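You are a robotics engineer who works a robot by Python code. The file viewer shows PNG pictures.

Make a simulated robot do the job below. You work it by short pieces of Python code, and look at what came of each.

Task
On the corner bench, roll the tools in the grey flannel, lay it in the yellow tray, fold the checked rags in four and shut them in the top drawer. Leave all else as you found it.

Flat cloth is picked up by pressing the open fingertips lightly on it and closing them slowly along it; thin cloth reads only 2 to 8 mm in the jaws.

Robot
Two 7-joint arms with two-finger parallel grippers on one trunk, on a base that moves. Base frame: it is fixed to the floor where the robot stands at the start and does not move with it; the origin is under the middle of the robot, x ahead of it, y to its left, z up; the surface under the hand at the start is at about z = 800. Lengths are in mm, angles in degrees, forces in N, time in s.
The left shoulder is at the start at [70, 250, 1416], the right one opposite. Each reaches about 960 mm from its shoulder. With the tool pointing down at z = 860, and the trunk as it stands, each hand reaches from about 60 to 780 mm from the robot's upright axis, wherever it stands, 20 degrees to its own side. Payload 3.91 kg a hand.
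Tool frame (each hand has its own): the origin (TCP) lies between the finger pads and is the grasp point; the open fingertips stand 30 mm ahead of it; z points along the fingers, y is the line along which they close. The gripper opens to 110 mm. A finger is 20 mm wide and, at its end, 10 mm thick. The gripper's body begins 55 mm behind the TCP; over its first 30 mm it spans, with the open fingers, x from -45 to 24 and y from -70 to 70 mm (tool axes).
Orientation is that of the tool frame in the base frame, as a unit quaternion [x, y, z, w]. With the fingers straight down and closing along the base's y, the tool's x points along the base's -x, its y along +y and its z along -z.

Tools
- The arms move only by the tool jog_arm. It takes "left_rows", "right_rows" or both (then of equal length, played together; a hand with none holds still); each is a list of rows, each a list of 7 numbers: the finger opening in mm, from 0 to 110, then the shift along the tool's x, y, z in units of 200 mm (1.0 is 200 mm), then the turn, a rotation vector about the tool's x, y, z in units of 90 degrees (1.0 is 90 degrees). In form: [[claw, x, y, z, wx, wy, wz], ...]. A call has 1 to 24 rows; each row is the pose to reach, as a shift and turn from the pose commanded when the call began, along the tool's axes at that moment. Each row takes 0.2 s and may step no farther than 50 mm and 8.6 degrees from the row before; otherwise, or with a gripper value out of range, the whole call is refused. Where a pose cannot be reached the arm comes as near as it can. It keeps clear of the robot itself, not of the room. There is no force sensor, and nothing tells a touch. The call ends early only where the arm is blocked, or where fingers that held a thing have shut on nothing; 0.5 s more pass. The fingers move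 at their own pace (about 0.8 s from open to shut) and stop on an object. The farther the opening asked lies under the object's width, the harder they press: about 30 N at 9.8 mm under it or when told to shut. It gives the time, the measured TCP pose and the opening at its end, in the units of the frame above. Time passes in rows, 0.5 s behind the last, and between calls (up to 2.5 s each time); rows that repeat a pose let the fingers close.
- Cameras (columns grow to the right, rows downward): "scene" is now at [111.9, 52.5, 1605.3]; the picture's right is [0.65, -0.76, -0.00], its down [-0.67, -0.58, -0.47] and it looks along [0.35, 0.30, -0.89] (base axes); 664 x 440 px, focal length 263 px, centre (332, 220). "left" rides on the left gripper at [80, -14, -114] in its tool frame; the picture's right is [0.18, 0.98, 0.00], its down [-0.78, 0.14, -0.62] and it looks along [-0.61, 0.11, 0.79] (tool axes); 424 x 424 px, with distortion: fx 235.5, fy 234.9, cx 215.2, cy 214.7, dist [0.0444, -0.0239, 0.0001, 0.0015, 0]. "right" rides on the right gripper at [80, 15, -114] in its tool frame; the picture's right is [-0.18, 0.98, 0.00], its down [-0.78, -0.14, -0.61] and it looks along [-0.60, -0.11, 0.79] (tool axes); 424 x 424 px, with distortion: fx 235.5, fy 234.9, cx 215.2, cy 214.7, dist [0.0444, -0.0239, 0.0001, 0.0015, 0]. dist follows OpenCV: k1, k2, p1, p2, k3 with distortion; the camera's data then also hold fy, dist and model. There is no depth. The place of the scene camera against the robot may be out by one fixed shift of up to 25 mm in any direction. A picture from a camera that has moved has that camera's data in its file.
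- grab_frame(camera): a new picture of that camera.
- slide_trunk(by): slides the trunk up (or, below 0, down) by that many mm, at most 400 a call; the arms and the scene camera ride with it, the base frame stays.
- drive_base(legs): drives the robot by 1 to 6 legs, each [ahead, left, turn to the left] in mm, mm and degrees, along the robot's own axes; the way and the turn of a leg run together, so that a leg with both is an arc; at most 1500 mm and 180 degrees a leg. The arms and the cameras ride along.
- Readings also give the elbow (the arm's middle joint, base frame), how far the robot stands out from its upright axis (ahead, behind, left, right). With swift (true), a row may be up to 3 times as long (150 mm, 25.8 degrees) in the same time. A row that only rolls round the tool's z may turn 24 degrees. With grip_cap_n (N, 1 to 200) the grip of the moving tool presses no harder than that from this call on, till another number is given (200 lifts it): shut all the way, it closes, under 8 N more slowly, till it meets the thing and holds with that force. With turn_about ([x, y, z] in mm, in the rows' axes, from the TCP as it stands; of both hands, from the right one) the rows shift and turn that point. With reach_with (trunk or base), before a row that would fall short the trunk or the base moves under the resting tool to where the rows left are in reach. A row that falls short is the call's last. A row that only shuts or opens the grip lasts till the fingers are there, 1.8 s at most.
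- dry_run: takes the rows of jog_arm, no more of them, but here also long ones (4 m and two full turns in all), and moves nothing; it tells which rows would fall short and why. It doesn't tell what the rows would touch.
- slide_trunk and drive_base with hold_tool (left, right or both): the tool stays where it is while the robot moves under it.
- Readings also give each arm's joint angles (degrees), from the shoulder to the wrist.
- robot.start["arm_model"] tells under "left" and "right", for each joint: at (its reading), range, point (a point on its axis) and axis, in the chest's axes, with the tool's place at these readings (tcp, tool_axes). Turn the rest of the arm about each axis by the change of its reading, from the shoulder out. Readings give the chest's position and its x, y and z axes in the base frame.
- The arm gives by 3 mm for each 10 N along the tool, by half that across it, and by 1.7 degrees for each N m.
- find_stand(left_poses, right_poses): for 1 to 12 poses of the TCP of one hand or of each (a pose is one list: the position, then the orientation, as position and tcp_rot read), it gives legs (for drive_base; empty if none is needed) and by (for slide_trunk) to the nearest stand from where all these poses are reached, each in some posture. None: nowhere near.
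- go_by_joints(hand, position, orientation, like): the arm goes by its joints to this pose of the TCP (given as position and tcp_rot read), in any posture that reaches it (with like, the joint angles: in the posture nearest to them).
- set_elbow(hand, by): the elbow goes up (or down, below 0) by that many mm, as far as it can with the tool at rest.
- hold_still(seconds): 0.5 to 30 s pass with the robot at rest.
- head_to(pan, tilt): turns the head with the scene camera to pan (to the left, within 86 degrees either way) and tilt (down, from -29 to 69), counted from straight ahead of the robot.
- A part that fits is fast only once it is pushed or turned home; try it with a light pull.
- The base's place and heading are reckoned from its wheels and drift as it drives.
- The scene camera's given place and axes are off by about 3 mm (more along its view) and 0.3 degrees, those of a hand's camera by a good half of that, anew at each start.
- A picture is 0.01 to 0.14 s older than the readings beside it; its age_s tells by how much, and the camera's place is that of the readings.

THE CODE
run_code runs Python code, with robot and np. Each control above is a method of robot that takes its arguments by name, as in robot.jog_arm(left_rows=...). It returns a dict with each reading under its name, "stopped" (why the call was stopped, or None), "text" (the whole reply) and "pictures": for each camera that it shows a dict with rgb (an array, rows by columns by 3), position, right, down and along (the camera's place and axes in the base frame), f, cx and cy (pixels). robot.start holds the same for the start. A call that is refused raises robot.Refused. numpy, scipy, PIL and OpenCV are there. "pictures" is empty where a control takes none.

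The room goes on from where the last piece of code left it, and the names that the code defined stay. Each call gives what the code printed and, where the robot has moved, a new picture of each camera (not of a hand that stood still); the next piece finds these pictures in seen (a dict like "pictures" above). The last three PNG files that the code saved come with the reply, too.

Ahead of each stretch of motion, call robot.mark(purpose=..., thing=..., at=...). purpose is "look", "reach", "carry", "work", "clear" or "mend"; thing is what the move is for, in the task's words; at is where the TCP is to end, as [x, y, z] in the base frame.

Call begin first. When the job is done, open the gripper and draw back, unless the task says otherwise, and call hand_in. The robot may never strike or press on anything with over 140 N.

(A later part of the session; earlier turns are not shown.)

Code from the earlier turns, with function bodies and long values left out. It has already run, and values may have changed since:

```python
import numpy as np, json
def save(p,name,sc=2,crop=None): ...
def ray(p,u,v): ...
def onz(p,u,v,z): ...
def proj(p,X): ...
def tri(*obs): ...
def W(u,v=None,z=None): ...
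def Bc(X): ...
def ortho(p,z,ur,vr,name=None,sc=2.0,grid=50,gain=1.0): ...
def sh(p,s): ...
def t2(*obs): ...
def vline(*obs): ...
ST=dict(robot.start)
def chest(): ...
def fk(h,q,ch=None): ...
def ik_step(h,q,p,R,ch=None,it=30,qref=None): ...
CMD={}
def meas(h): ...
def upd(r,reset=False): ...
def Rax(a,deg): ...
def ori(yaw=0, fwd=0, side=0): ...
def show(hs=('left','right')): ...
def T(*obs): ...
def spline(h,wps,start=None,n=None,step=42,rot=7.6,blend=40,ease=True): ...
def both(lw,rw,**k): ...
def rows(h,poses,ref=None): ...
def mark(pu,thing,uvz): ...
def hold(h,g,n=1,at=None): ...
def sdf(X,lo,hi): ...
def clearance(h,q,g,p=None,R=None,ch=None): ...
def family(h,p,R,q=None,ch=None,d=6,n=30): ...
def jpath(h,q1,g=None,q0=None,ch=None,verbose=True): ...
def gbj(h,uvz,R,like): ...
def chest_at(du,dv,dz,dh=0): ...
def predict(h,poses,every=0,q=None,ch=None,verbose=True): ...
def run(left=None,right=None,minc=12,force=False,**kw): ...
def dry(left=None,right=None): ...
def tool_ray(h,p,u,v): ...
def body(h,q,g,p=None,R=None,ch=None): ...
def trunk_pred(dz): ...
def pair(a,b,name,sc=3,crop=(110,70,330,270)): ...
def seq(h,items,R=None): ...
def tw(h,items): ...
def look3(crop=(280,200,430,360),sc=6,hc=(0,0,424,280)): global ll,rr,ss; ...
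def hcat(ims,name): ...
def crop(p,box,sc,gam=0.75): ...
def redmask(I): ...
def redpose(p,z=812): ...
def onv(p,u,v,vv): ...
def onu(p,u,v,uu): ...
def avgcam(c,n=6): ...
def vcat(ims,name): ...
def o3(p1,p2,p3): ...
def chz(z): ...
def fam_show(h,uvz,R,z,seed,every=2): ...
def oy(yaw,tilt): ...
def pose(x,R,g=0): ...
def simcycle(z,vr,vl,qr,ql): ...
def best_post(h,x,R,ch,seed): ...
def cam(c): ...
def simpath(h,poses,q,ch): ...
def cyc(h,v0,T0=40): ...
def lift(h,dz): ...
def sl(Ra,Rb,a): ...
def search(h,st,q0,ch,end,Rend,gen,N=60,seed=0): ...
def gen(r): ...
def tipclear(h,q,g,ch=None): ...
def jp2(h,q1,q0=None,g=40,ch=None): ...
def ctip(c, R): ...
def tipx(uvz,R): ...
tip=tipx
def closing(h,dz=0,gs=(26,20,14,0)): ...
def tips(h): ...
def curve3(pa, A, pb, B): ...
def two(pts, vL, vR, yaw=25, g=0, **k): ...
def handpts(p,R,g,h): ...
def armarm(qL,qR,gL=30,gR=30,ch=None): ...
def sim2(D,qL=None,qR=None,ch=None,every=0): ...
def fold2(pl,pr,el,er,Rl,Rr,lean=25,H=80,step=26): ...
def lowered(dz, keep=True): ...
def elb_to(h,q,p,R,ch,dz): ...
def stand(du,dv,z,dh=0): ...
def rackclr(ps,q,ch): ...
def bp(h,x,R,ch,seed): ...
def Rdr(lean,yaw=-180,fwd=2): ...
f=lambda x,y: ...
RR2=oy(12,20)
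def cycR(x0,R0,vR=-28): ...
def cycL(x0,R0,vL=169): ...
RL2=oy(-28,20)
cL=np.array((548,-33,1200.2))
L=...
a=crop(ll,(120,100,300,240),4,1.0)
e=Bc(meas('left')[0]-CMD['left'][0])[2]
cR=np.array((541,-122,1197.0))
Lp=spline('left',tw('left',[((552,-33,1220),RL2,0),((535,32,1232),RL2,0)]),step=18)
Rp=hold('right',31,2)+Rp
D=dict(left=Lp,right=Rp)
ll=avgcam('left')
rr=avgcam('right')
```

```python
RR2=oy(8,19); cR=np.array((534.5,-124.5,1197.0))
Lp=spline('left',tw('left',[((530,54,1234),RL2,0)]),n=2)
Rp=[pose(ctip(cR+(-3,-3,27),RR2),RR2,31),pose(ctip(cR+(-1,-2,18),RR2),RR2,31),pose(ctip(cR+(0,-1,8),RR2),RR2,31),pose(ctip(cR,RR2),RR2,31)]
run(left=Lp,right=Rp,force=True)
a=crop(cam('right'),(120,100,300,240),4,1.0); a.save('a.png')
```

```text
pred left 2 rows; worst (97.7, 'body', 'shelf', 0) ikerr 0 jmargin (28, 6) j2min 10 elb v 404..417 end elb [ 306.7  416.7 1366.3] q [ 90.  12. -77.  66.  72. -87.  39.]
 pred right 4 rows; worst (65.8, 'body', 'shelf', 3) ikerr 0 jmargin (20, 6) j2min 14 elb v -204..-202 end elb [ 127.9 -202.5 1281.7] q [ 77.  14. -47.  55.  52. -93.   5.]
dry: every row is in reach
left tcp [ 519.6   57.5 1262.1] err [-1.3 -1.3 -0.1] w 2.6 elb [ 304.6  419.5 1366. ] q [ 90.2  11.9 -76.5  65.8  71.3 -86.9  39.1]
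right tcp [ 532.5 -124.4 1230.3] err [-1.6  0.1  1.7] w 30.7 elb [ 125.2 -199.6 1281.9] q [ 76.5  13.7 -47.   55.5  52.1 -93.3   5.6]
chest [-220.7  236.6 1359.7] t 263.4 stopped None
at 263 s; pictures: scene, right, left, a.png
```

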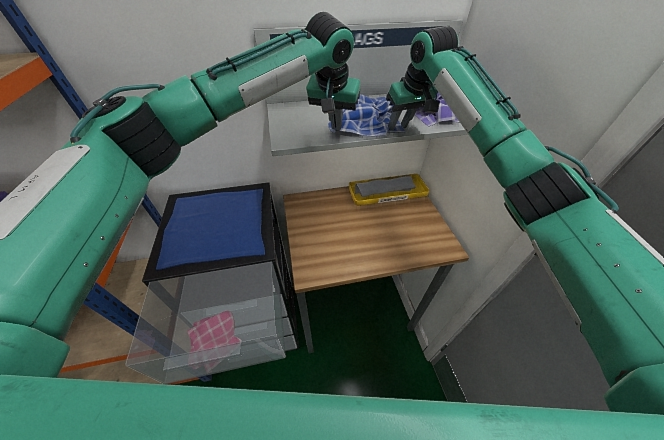

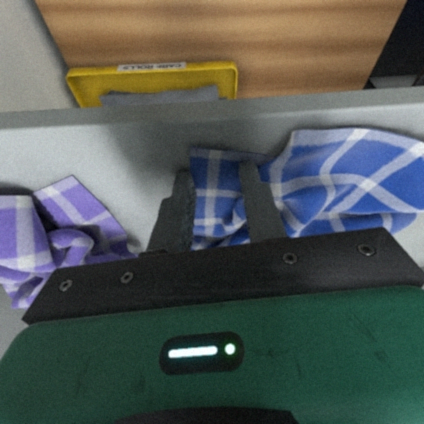

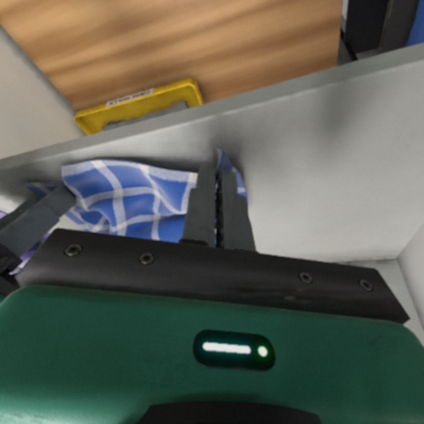

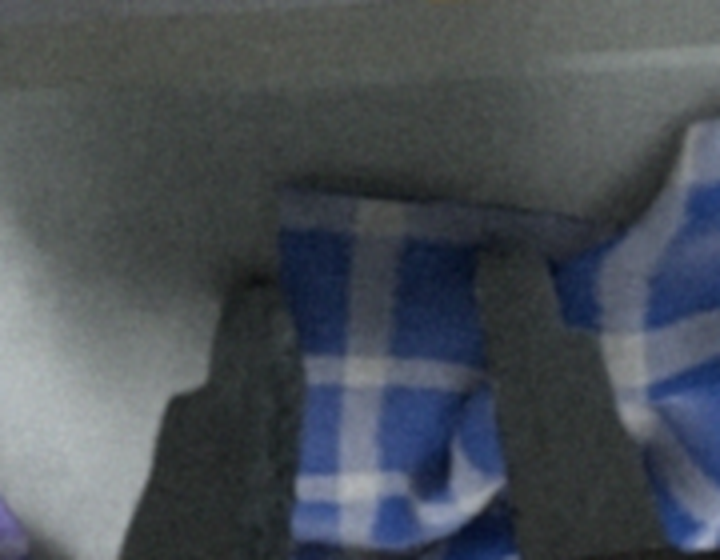

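```python
mark('work','blue checked rag',tip(ctip(cR,RR2),RR2))
run(right=closing('right',-0.6,(25,19,12,0)),grip_cap_n=22)
a=crop(cam('right'),(120,100,300,240),4,1.0); a.save('a.png')
if ST['right_gripper_width']>1.2:
    mark('carry','blue checked rag',tip((460,-50,1242),oy(20,27)))
    D=both(tw('left',[((525,60,1242),RL2,0),((466,148,1247),oy(-26,27),0)]),tw('right',[((536,-120,1236),oy(10,21),0),((460,-48,1243),oy(20,27),0)]),step=22)
    run(force=True,**D)
    look3((270,70,470,200),5,(0,0,424,300))
```

```text
pred right 4 rows; worst (65.2, 'body', 'shelf', 0) ikerr 0 jmargin (22, 6) j2min 13 elb v -201..-201 end elb [ 128.  -200.8 1281. ] q [ 77.  13. -47.  55.  52. -93.   5.]
dry: every row is in reach
right tcp [ 532.8 -124.  1230.6] err [-1.4  0.5  2.6] w 2.2 elb [ 125.7 -197.7 1283. ] q [ 76.7  13.5 -46.9  55.   52.2 -93.4   5.4]
chest [-221.2  236.9 1359.7] t 265.3 stopped None
 pred left 8 rows; worst (105.3, 'body', 'shelf', 0) ikerr 0 jmargin (27, 6) j2min 13 elb v 424..543 end elb [ 298.9  542.6 1354.8] q [ 88.  30. -75.  97.  68. -88.  53.]
 pred right 8 rows; worst (76.4, 'body', 'shelf', 0) ikerr 0 jmargin (17, 6) j2min 14 elb v -238..-203 end elb [  93.2 -238.3 1239.6] q [ 70.  20. -44.  85.  57. -98.  11.]
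dry: every row is in reach
left tcp [ 452.5  153.1 1273.7] err [-1.2 -0.9 -0. ] w 2.6 elb [ 297.3  545.3 1357.1] q [ 88.6  30.  -75.4  96.7  68.3 -88.   53.3]
right tcp [ 446.1  -53.1 1270.8] err [-1.1 -0.4  1.1] w 2.6 elb [  90.3 -237.5 1241.9] q [ 69.6  20.4 -43.8  85.6  57.  -97.9  11.2]
chest [-220.7  237.1 1360.3] t 268.0 stopped None
at 268 s; pictures: scene, right, left, a.png, p.png, s0.png
```

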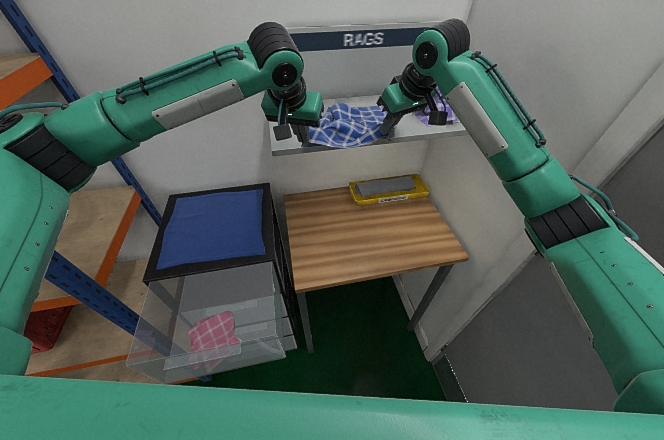

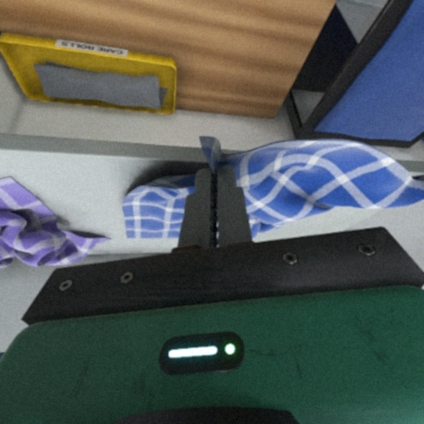

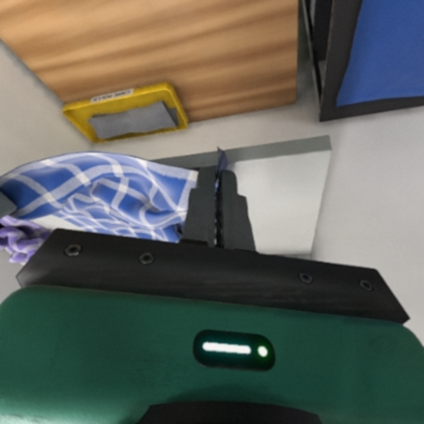

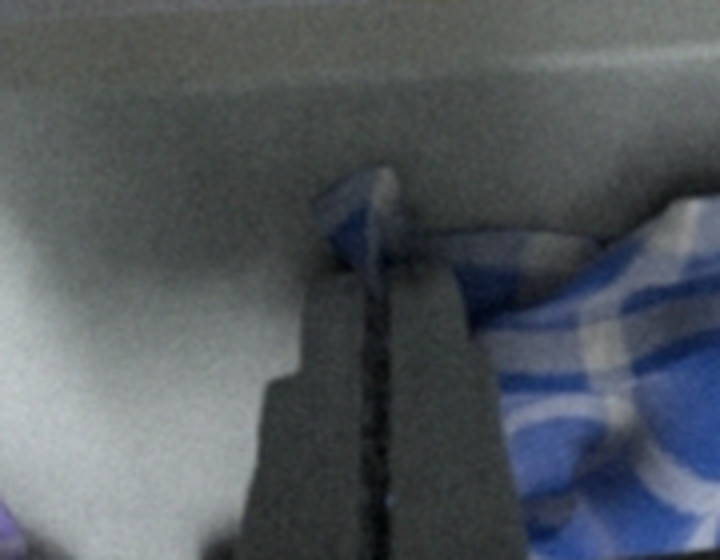

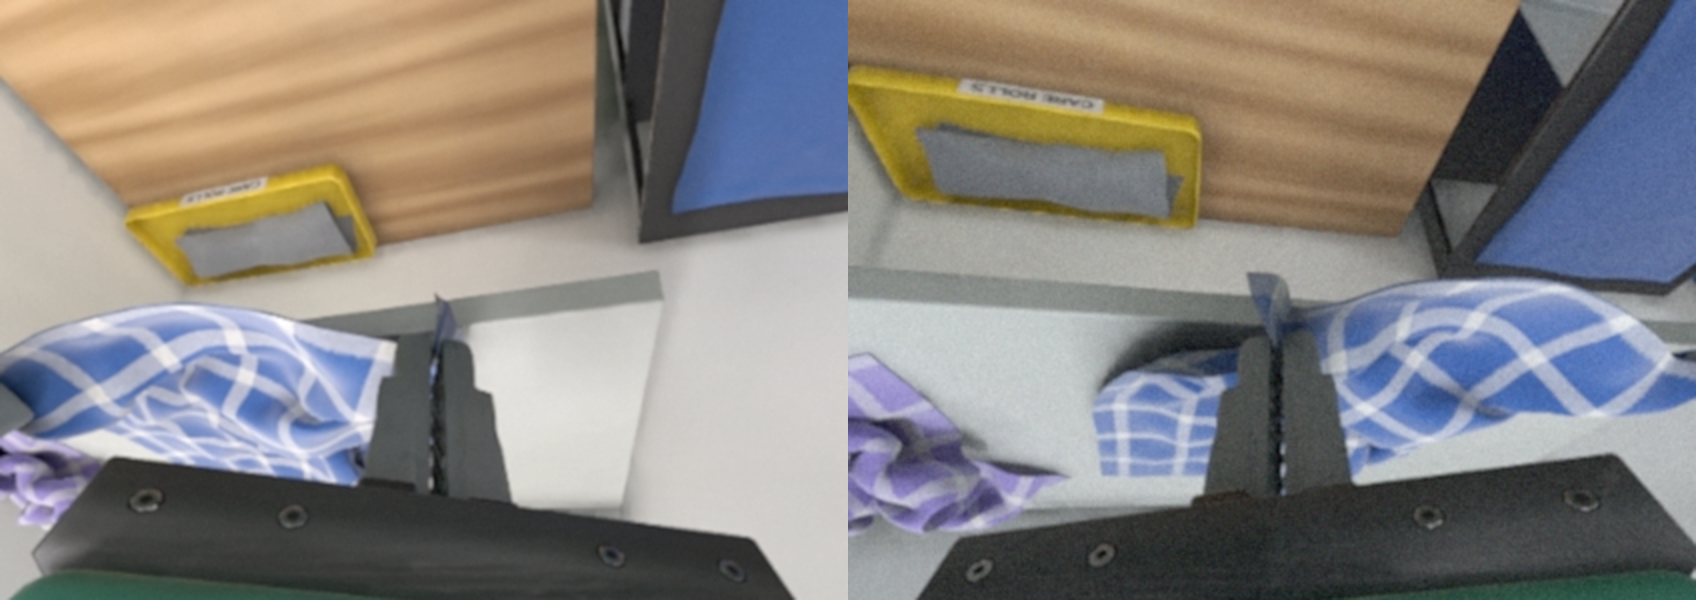

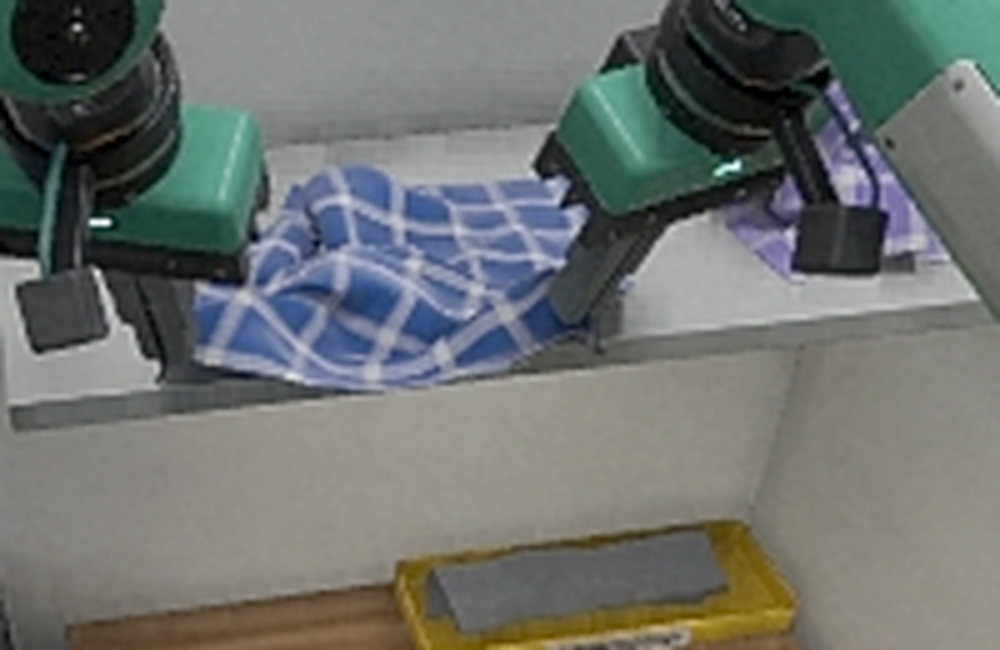

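```python
mark('carry','blue checked rag',tip((325,178,1135),oy(-25,20)))
D=both(tw('left',[((400,168,1218),oy(-25,26),0),((323,178,1135),oy(-25,20),0)]),tw('right',[((395,-33,1215),oy(22,27),0),((318,-25,1132),oy(22,20),0)]),step=24)
run(**D)
for i in range(2): cam('left')
look3((270,170,430,330),6,(0,0,424,300))
```

```text
pred left 9 rows; worst (104.9, 'upper', 'rack', 6) ikerr 0 jmargin (24, 6) j2min 31 elb v 548..575 end elb [ 286.5  574.6 1301. ] q [ 79.  35. -81. 119.  65. -91.  72.]
 pred right 9 rows; worst (42.5, 'upper', 'wallR', 8) ikerr 0 jmargin (13, 6) j2min 21 elb v -280..-245 end elb [  11.9 -279.5 1160. ] q [  54.   30.  -46.  111.   57. -102.   22.]
dry: every row is in reach
left tcp [ 312.8  181.5 1163.1] err [-0.9 -0.9 -0.1] w 2.6 elb [ 285.1  576.4 1299. ] q [ 79.3  34.4 -80.4 119.1  64.6 -91.4  72.1]
right tcp [ 307.   -28.7 1160.8] err [-1.5  0.1  0.6] w 2.6 elb [   9.2 -277.  1160. ] q [  53.5   29.6  -46.1  111.4   56.6 -102.2   22.2]
chest [-221.8  237.3 1359.2] t 270.3 stopped None
at 271 s; pictures: scene, right, left, p.png, s0.png
```

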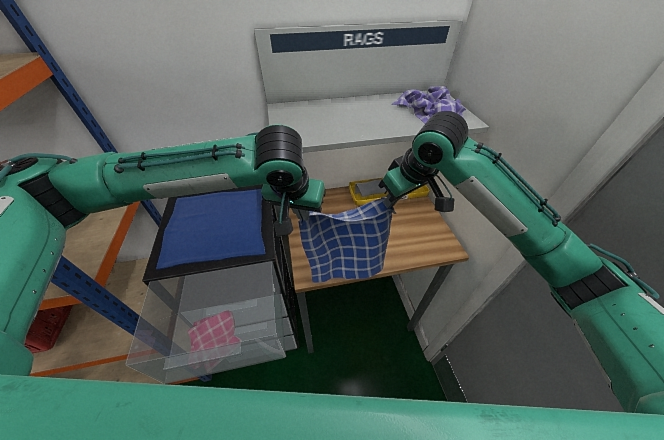

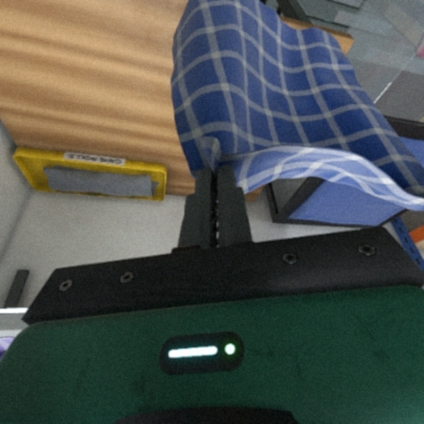

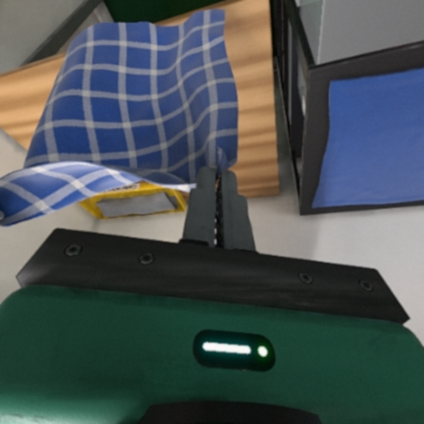

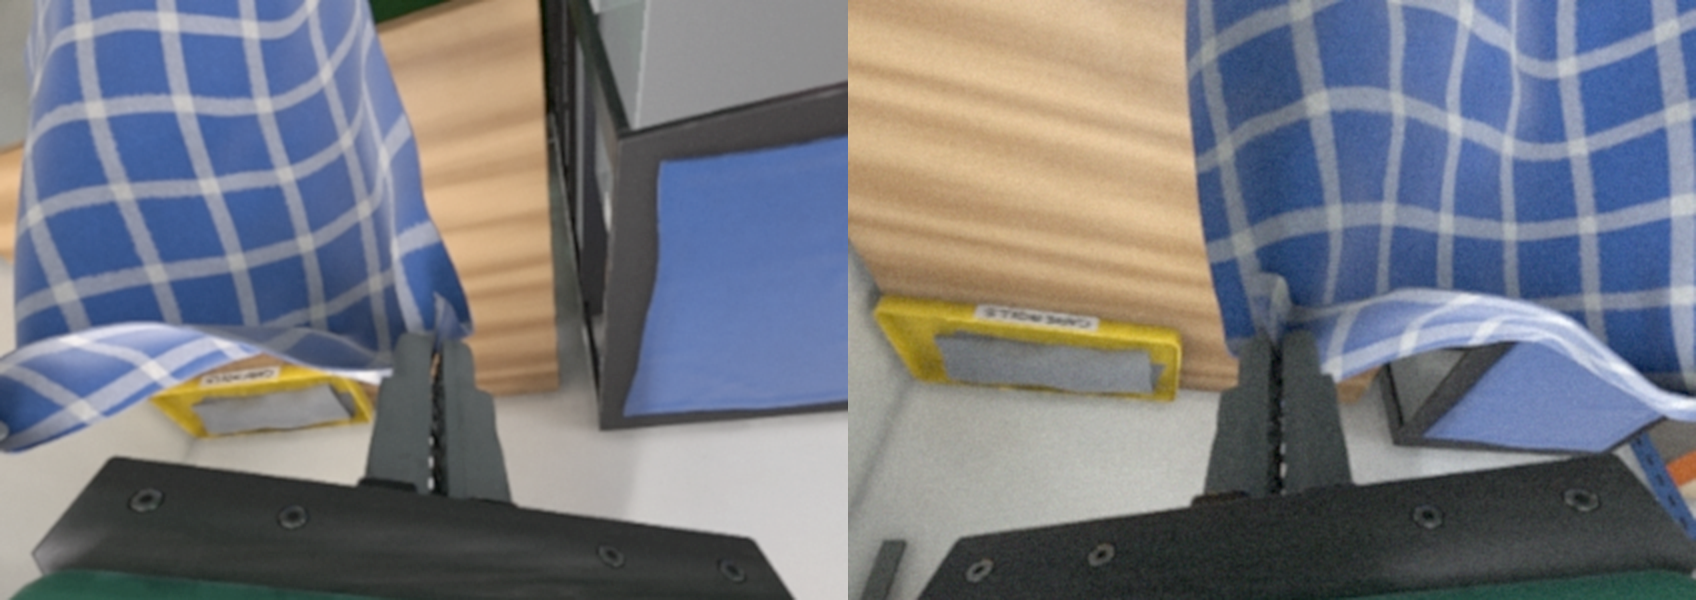

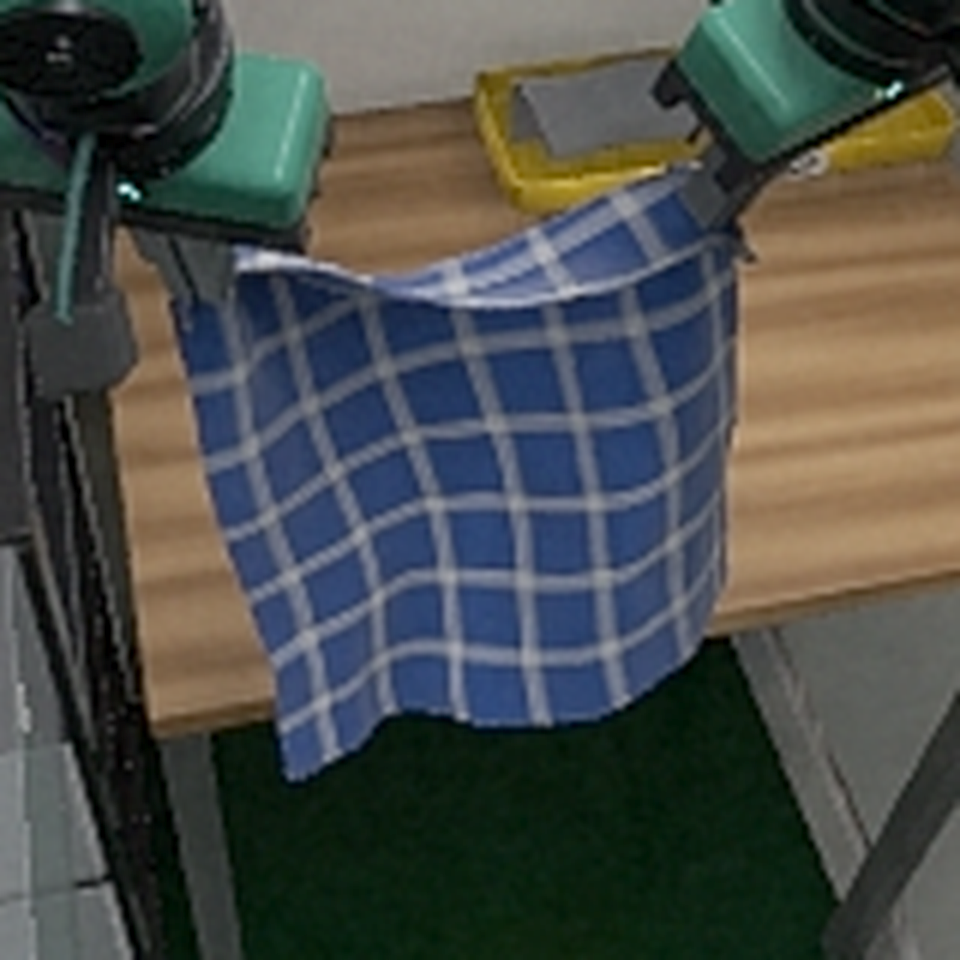

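```python
look3((270,170,430,330),6,(0,0,424,300))
```

```text
at 273 s; pictures: p.png, s0.png
```

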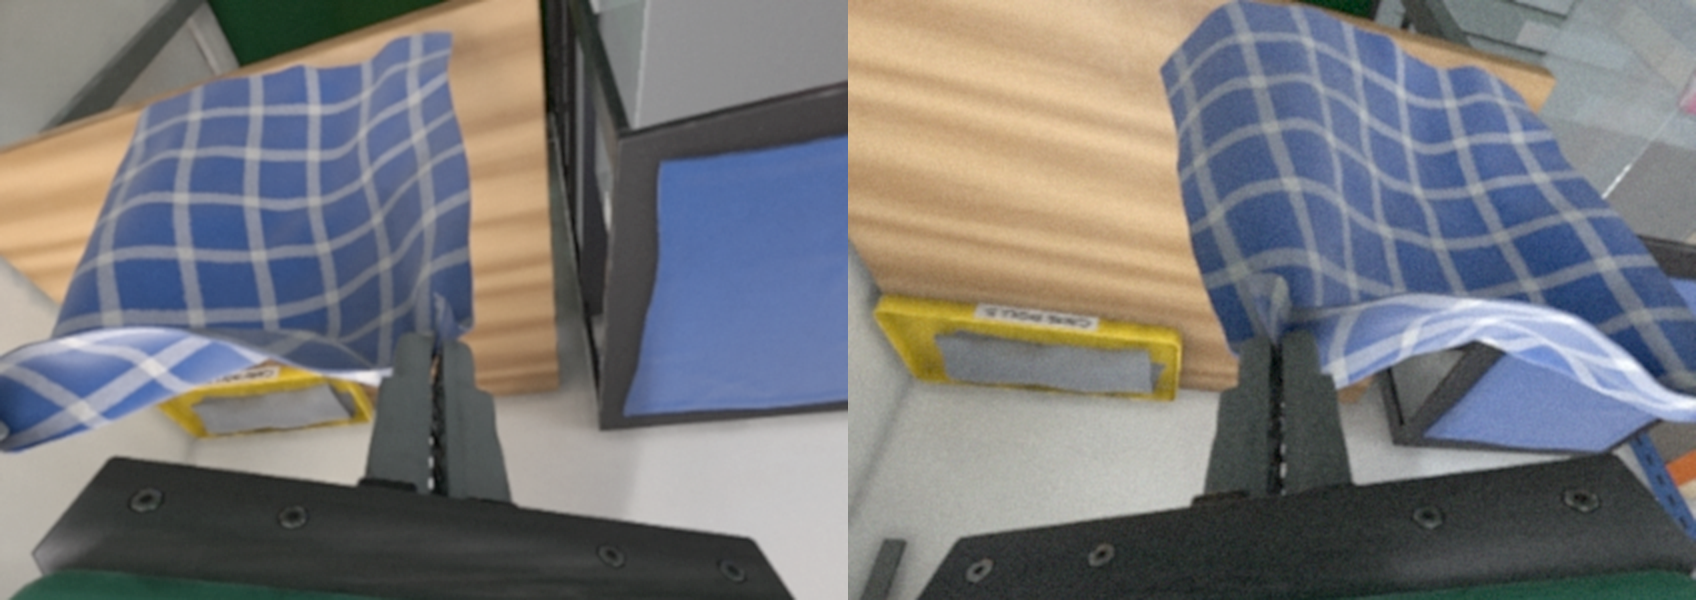

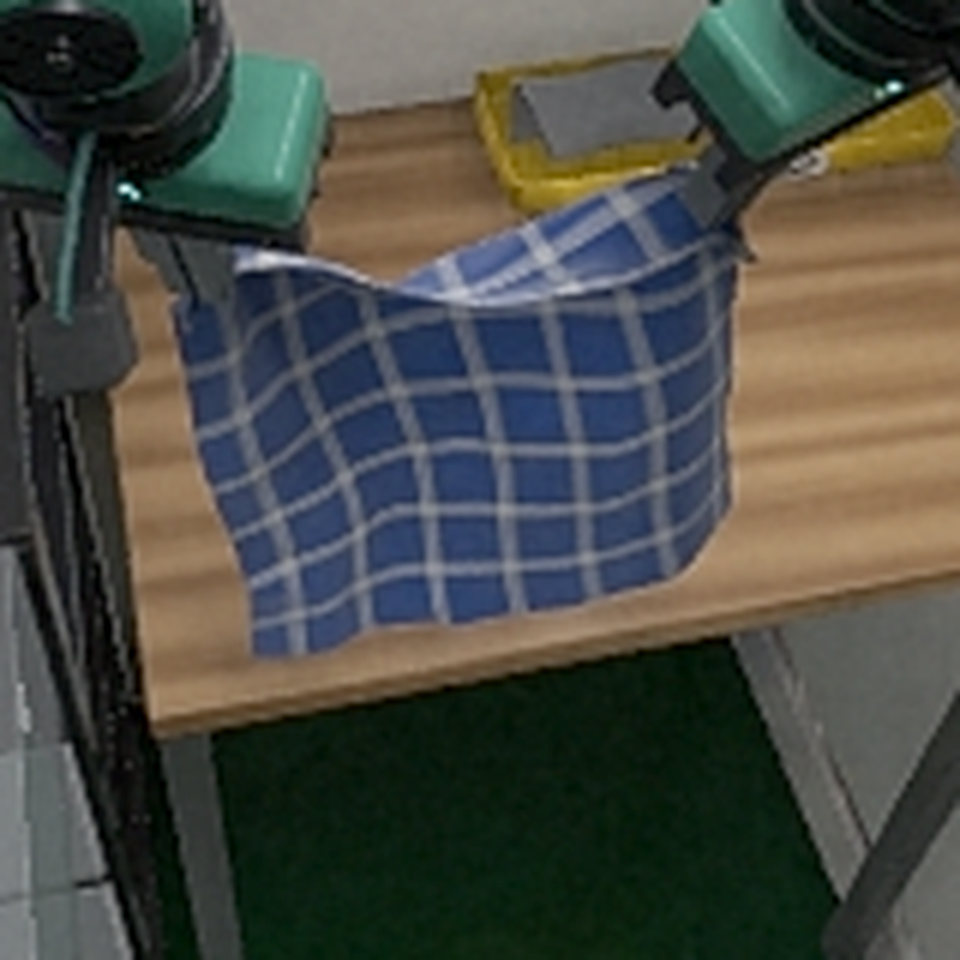

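```python
ll=avgcam('left',3); rr=avgcam('right',3); ss=avgcam('scene',4)
hcat([crop(ll,(0,145,230,235),4,1.0),crop(rr,(194,125,424,215),4,1.0)],'a.png'); crop(ss,(300,190,400,230),12,0.8).save('b.png')
```

```text
at 276 s; pictures: a.png, b.png
```

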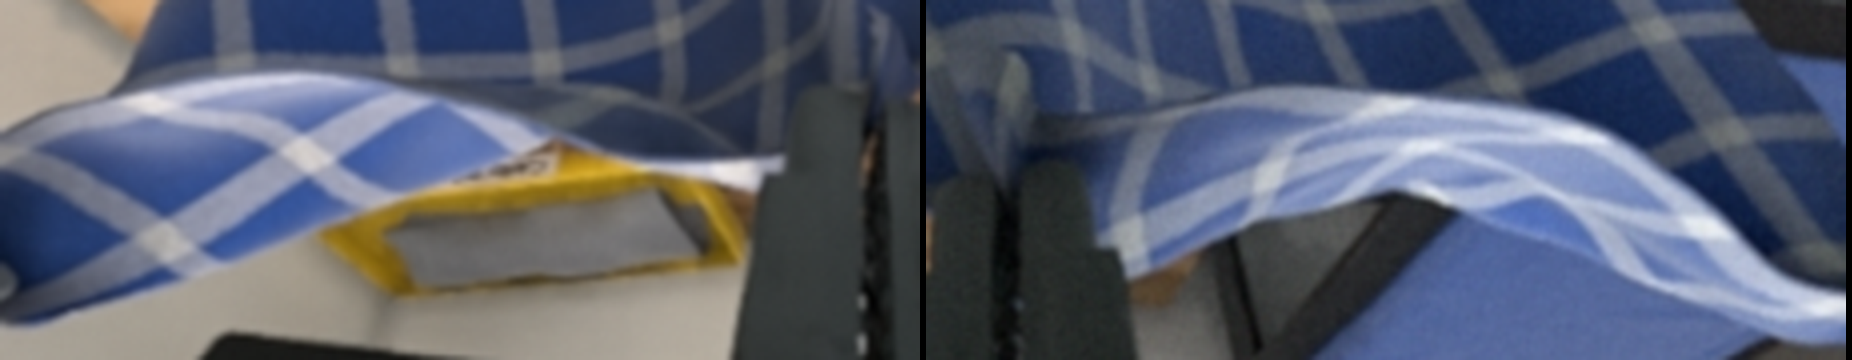

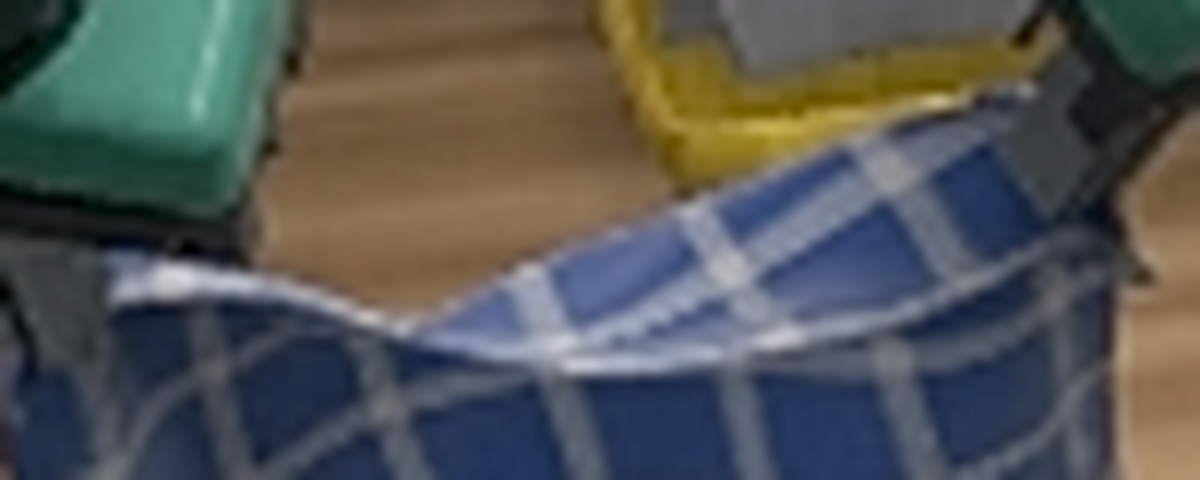

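```python
S=lambda x,y:(ss,300+x/12,190+y/12); Lc=lambda x,y:(ll,x/4,145+y/4); Rc=lambda x,y:(rr,194+(x-926)/4,125+y/4)
P=[T(Rc(1035,122),S(1100,228)),T(Rc(1160,108),S(965,280)),T(Rc(1400,103),S(775,345)),T(Lc(130,98),Rc(1400,103)),T(Lc(420,95),Rc(1590,135)),T(Lc(420,95),S(565,362)),T(Lc(565,138),S(365,320)),T(Lc(735,163),S(175,285))]
for p_ in P: print(p_)
print(tips('left'),tips('right'))
```

```text
(array([ 297.2,  -25.3, 1134.1]), [2.7, 2.7])
(array([ 302.1,   -0.9, 1120.8]), [2.0, 2.0])
(array([ 294.7,   40.9, 1119.8]), [1.4, 1.4])
(array([ 292.7,   37.9, 1124. ]), [2.4, 2.4])
(array([ 305.7,   88.5, 1115.8]), [6.0, 6.0])
(array([ 316.7,   78.1, 1107.1]), [3.3, 3.3])
(array([ 314. ,  120.1, 1129.9]), [2.2, 2.2])
(array([ 314.5,  156.2, 1143.9]), [0.0, 0.0])
[ 323.  178. 1135.] [ 318.  -25. 1132.]
at 276 s; pictures: none, as the robot has not moved
```

```python
mark('work','blue checked rag',tip((538,172,936),oy(-25,32)))
def two(pts,vL,vR,yl=-22,yr=20,g=0,**k):
    L=[((p[0]+5,vL+(p[3] if len(p)>3 else 0),p[1]+3),oy(yl,p[2]),g) for p in pts]
    R=[((p[0],vR+(p[3] if len(p)>3 else 0),p[1]),oy(yr,p[2]),g) for p in pts]
    return both(tw('left',L),tw('right',R),**k)
D=two([(348,1092,21,4),(445,1016,27),(533,933,32)],173,-37,step=24)
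run(**D)
ss=avgcam('scene'); ortho(ss,801,(290,640),(-130,260),'o.png',sc=3,grid=20,gain=1.2)
ll=cam('left'); rr=cam('right'); pair(ll,rr,'p.png',2,(0,0,424,260))
```

```text
pred left 14 rows; worst (32.2, 'wrist', 'shelf', 13) ikerr 0 jmargin (25, 6) j2min 29 elb v 540..576 end elb [ 270.7  539.8 1213.5] q [ 66.  29. -87.  79.  44. -57.  56.]
 pred right 14 rows; worst (39.7, 'wrist', 'shelf', 13) ikerr 0 jmargin (14, 6) j2min 13 elb v -277..-176 end elb [  62.4 -176.5 1124.3] q [ 52.  13. -51.  60.  45. -60.  -3.]
dry: every row is in reach
left tcp [522.  178.7 961.4] err [-1.3 -0.3 -0. ] w 2.6 elb [ 269.6  543.6 1214.8] q [ 66.1  28.6 -87.8  79.4  43.6 -56.6  56.5]
right tcp [516.1 -42.2 959.6] err [-1.9  0.3  1.2] w 2.6 elb [  58.8 -174.5 1124.1] q [ 51.2  12.9 -50.3  60.7  44.3 -60.   -2.3]
chest [-221.1  237.3 1360. ] t 279.2 stopped None
at 280 s; pictures: scene, right, left, o.png, p.png
```

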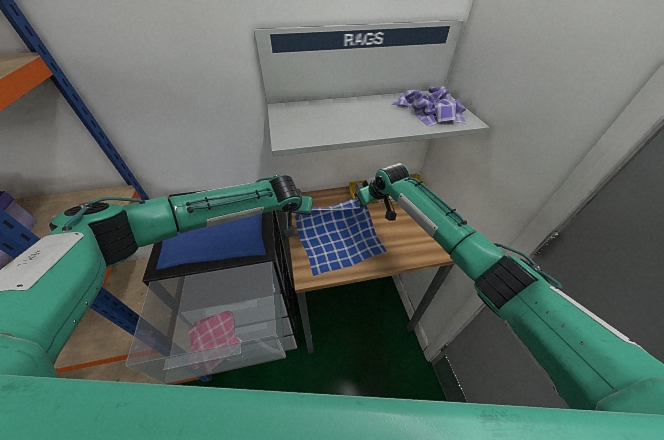

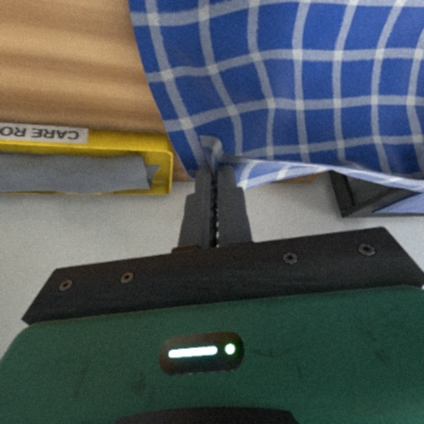

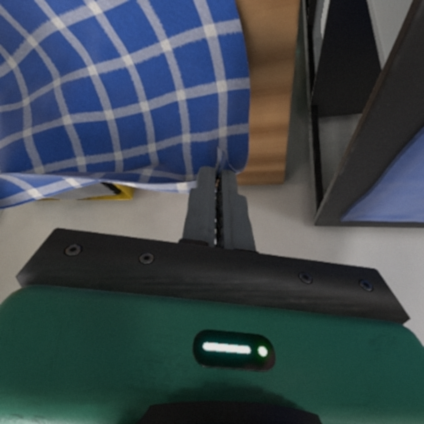

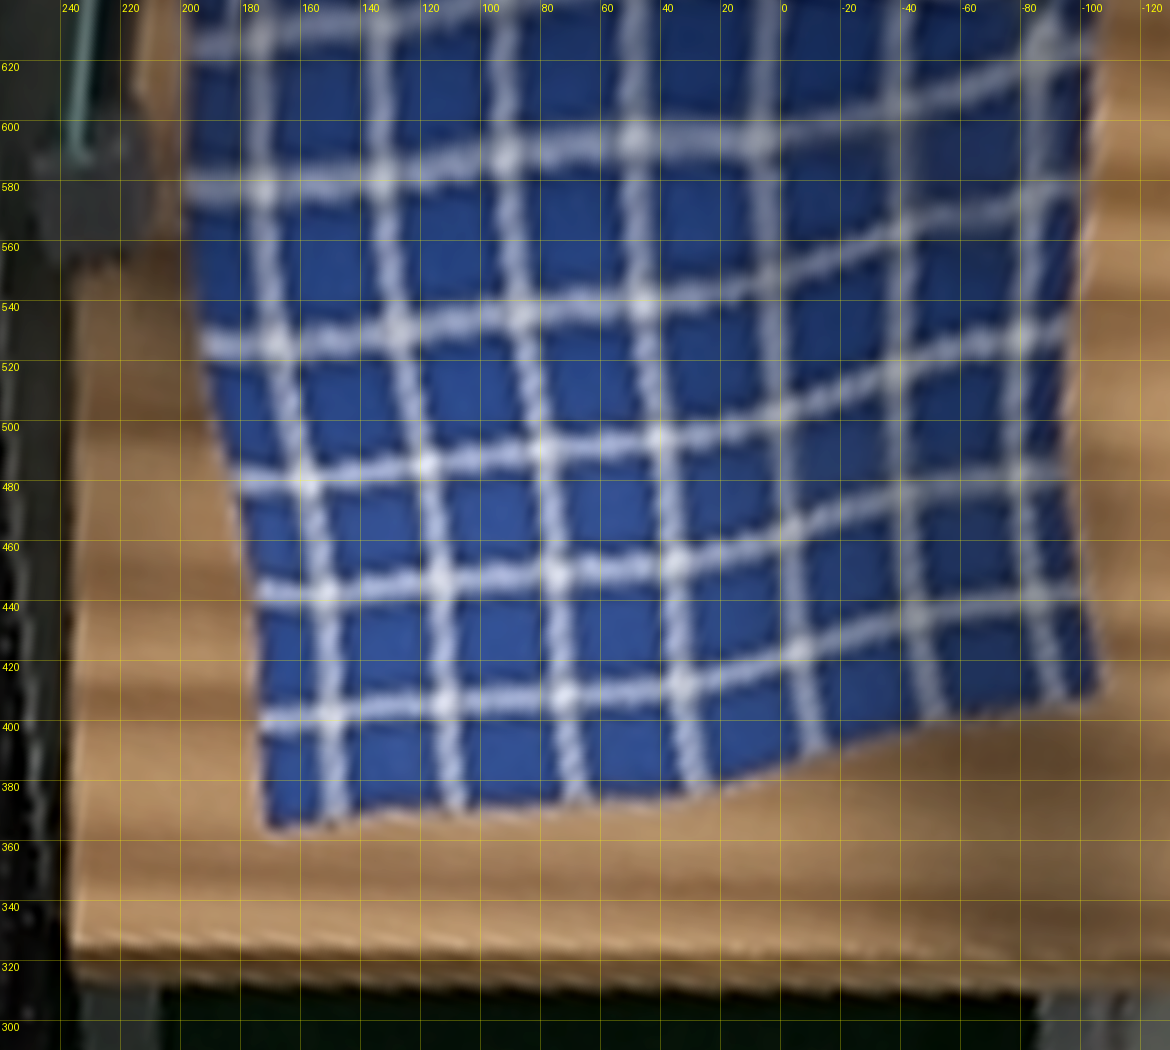

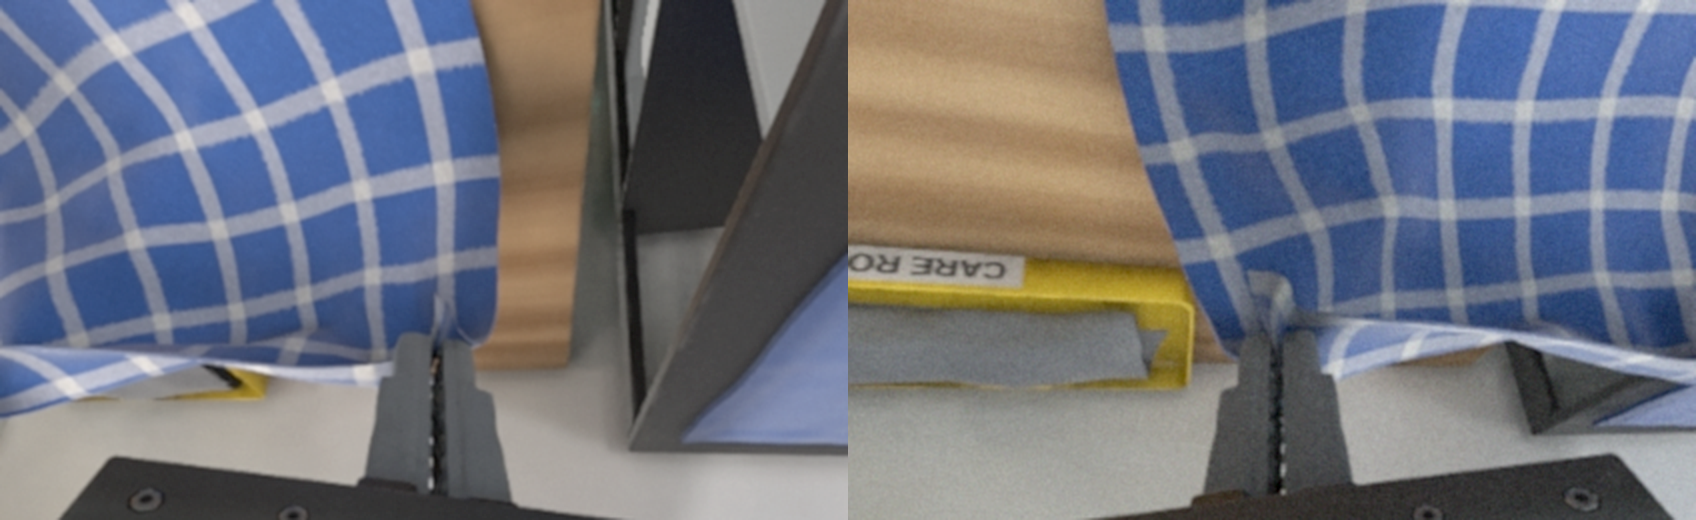

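```python
RLe=oy(-15,20); RRe=oy(20,19)
L=[((524,161,914),oy(-21,30),0),((478,149,902),oy(-19,27),0),((425,137,868),oy(-17,24),0),((396,131,828),RLe,0),((386,129,814),RLe,0)]
R=[((532,-47,911),oy(20,30),0),((496,-58,899),oy(20,27),0),((448,-69,865),oy(20,23),0),((422,-75,825),RRe,0),((413,-77,811),RRe,0)]
mark('work','blue checked rag',tip(L[-1][0],RLe))
run(**both(tw('left',L),tw('right',R),step=24))
ll=avgcam('left'); rr=avgcam('right'); ss=avgcam('scene'); pair(ll,rr,'p.png',2,(0,0,424,260))
hcat([ortho(ll,803,(330,550),(0,210),sc=3.5,grid=20),ortho(rr,800.5,(330,550),(-130,80),sc=3.5,grid=20)],'b.png')
ortho(ss,806,(330,590),(-130,220),'o.png',sc=3,grid=20,gain=1.2)
```

```text
pred left 10 rows; worst (40.0, 'wrist', 'shelf', 0) ikerr 0 jmargin (43, 2) j2min 20 elb v 491..533 end elb [ 242.6  491.4 1143.6] q [ 56.  20. -92.  81.  39. -66.  74.]
 pred right 10 rows; worst (42.2, 'wrist', 'shelf', 0) ikerr 0 jmargin (35, 2) j2min 12 elb v -211..-173 end elb [  -7.3 -210.8 1079.1] q [ 41.  20. -54.  67.  44. -64.  -1.]
dry: every row is in reach
left tcp [375.4 130.8 842.4] err [-0.6 -0.9  0.2] w 2.6 elb [ 239.3  493.2 1142.1] q [ 55.2  20.  -91.4  81.2  38.2 -65.7  74. ]
right tcp [403.1 -80.3 840.5] err [-0.7  0.1  1.1] w 2.6 elb [  -8.1 -209.3 1082. ] q [ 41.   20.5 -54.3  67.1  43.7 -64.   -0.4]
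chest [-221.8  237.  1361. ] t 282.6 stopped None
at 283 s; pictures: scene, right, left, p.png, b.png, o.png
```

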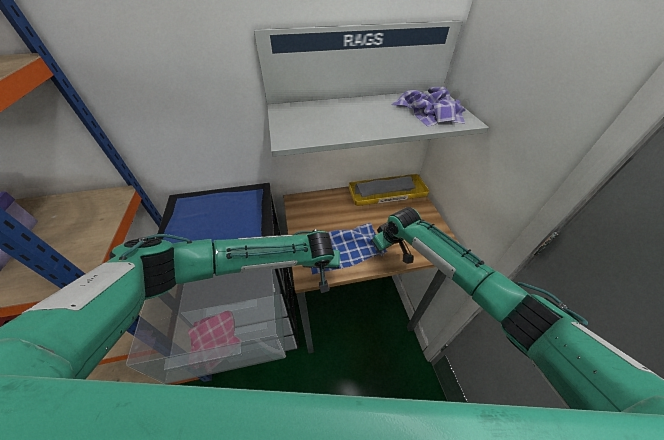

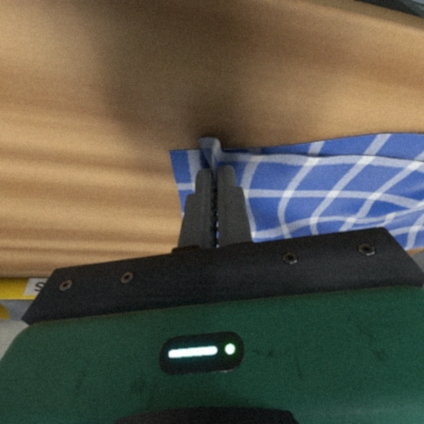

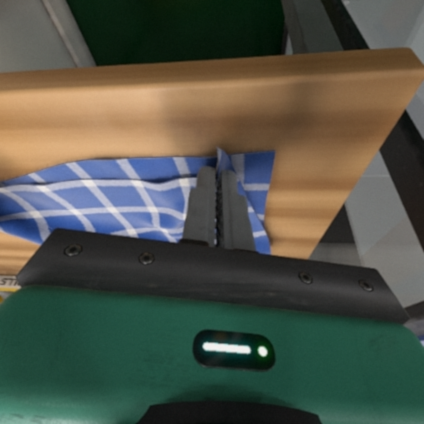

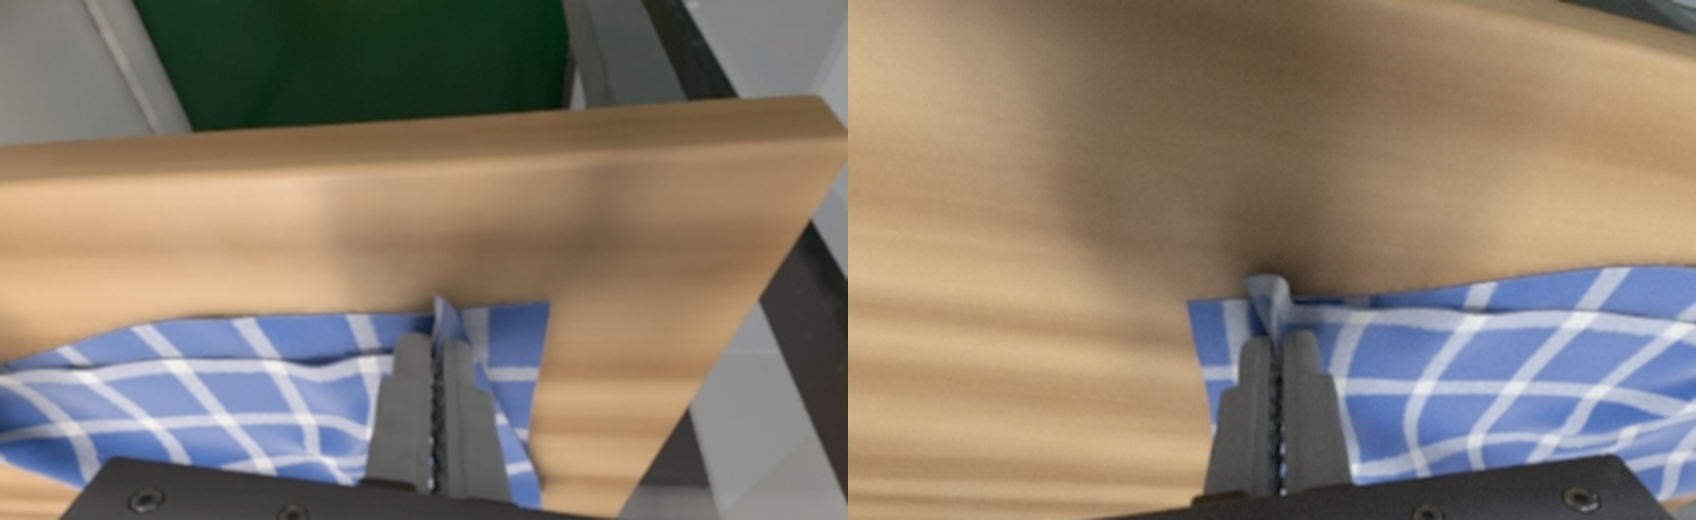

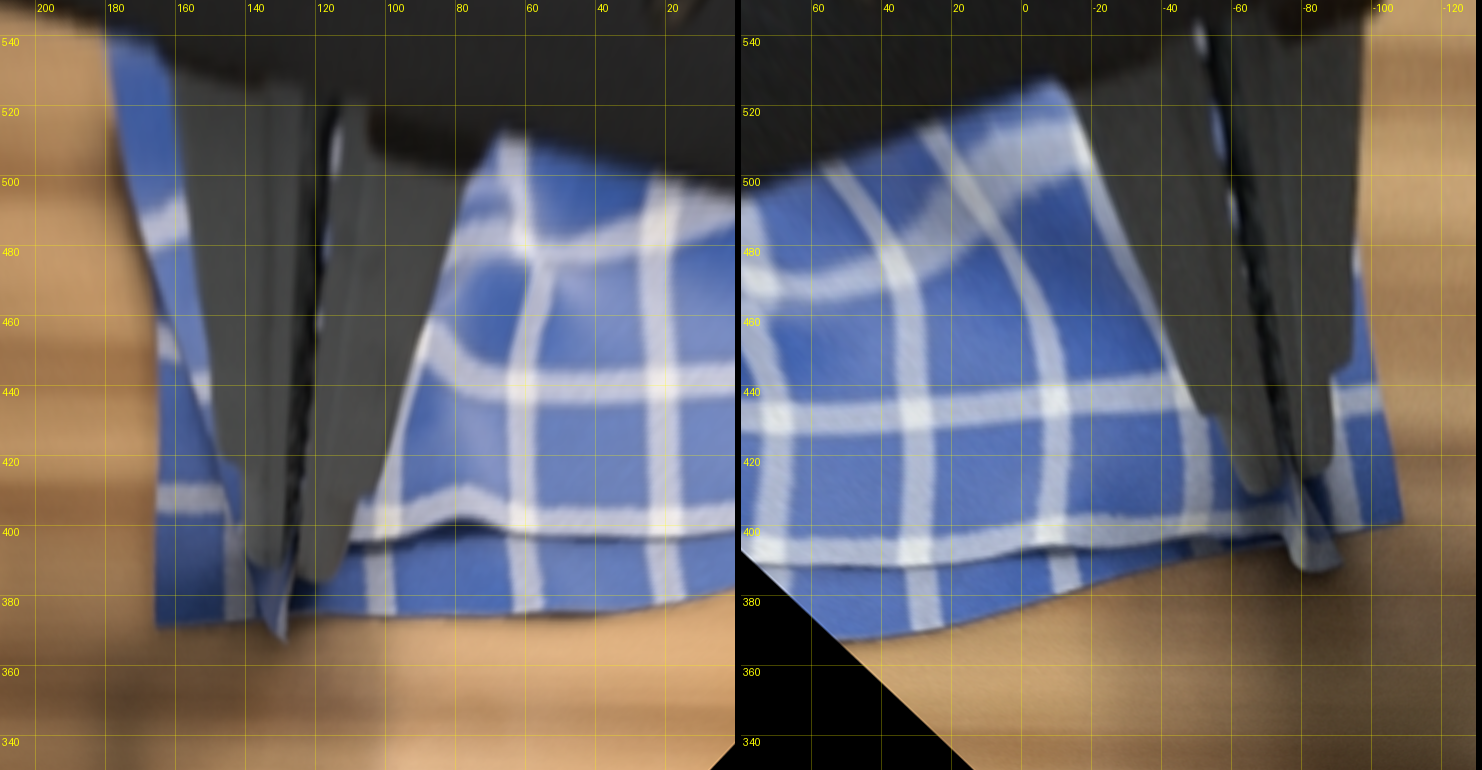

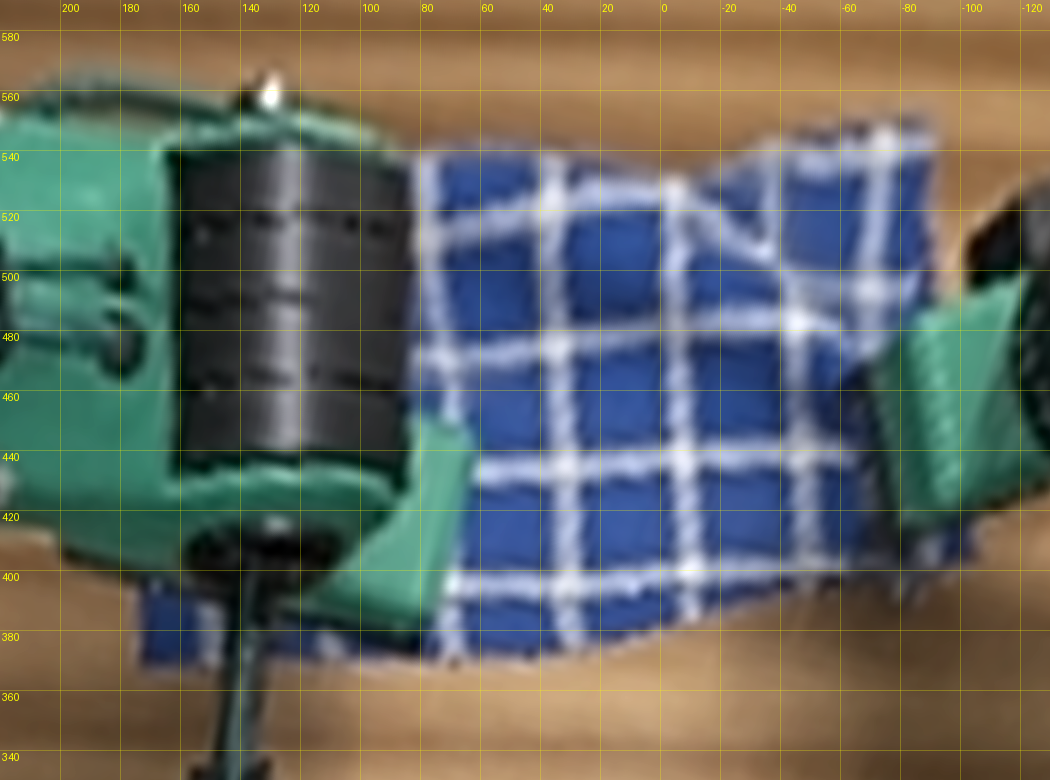

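```python
L=[pose((379,129,813),RLe,0),pose((372,129,811),RLe,0),pose((372,132,811),RLe,16),pose((373,137,813),RLe,32)]
R=[pose((410,-77,810),RRe,0),pose((407,-77,808),RRe,0),pose((408,-80,808),RRe,16),pose((410,-85,810),RRe,32)]
mark('clear','blue checked rag',tip((375,137,845),RLe))
Rm=oy(6,8)
L2=spline('left',tw('left',[((375,137,845),RLe,34),((420,70,862),oy(-2,12),42),((445,30,850),Rm,46)]),start=L[-1],step=34)
R2=spline('right',tw('right',[((408,-88,845),RRe,32),((365,-130,900),oy(16,25),32)]),start=R[-1],step=36)
D=dict(left=L+L2,right=R+R2); qa,qb=sim2(D)
predict('left',L+L2+[pose((451,27,825),Rm,46),pose((451,27,802),Rm,46)]); predict('right',R+R2)
```

```text
10 rows; arm-arm (53.7, 'cam', 'box', 9) | L [(13, 2), (82.5, 'wrist', 'shelf', 9), 0] [ 61.  -2. -82.  44.  55. -73.  71.] | R [(35, 2), (38.4, 'upper', 'wallR', 8), 0] [ 37.  34. -49.  89.  45. -68.   7.]
 pred left 12 rows; worst (82.6, 'wrist', 'shelf', 9) ikerr 0 jmargin (15, 2) j2min -8 elb v 300..505 end elb [ 213.7  300.1 1158.7] q [ 59.  -8. -82.  31.  55. -66.  66.]
 pred right 9 rows; worst (36.0, 'upper', 'wallR', 8) ikerr 0 jmargin (44, 2) j2min 21 elb v -286..-212 end elb [ -74.9 -286.  1096.9] q [ 37.  34. -49.  89.  45. -68.   7.]
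at 283 s; pictures: none, as the robot has not moved
```

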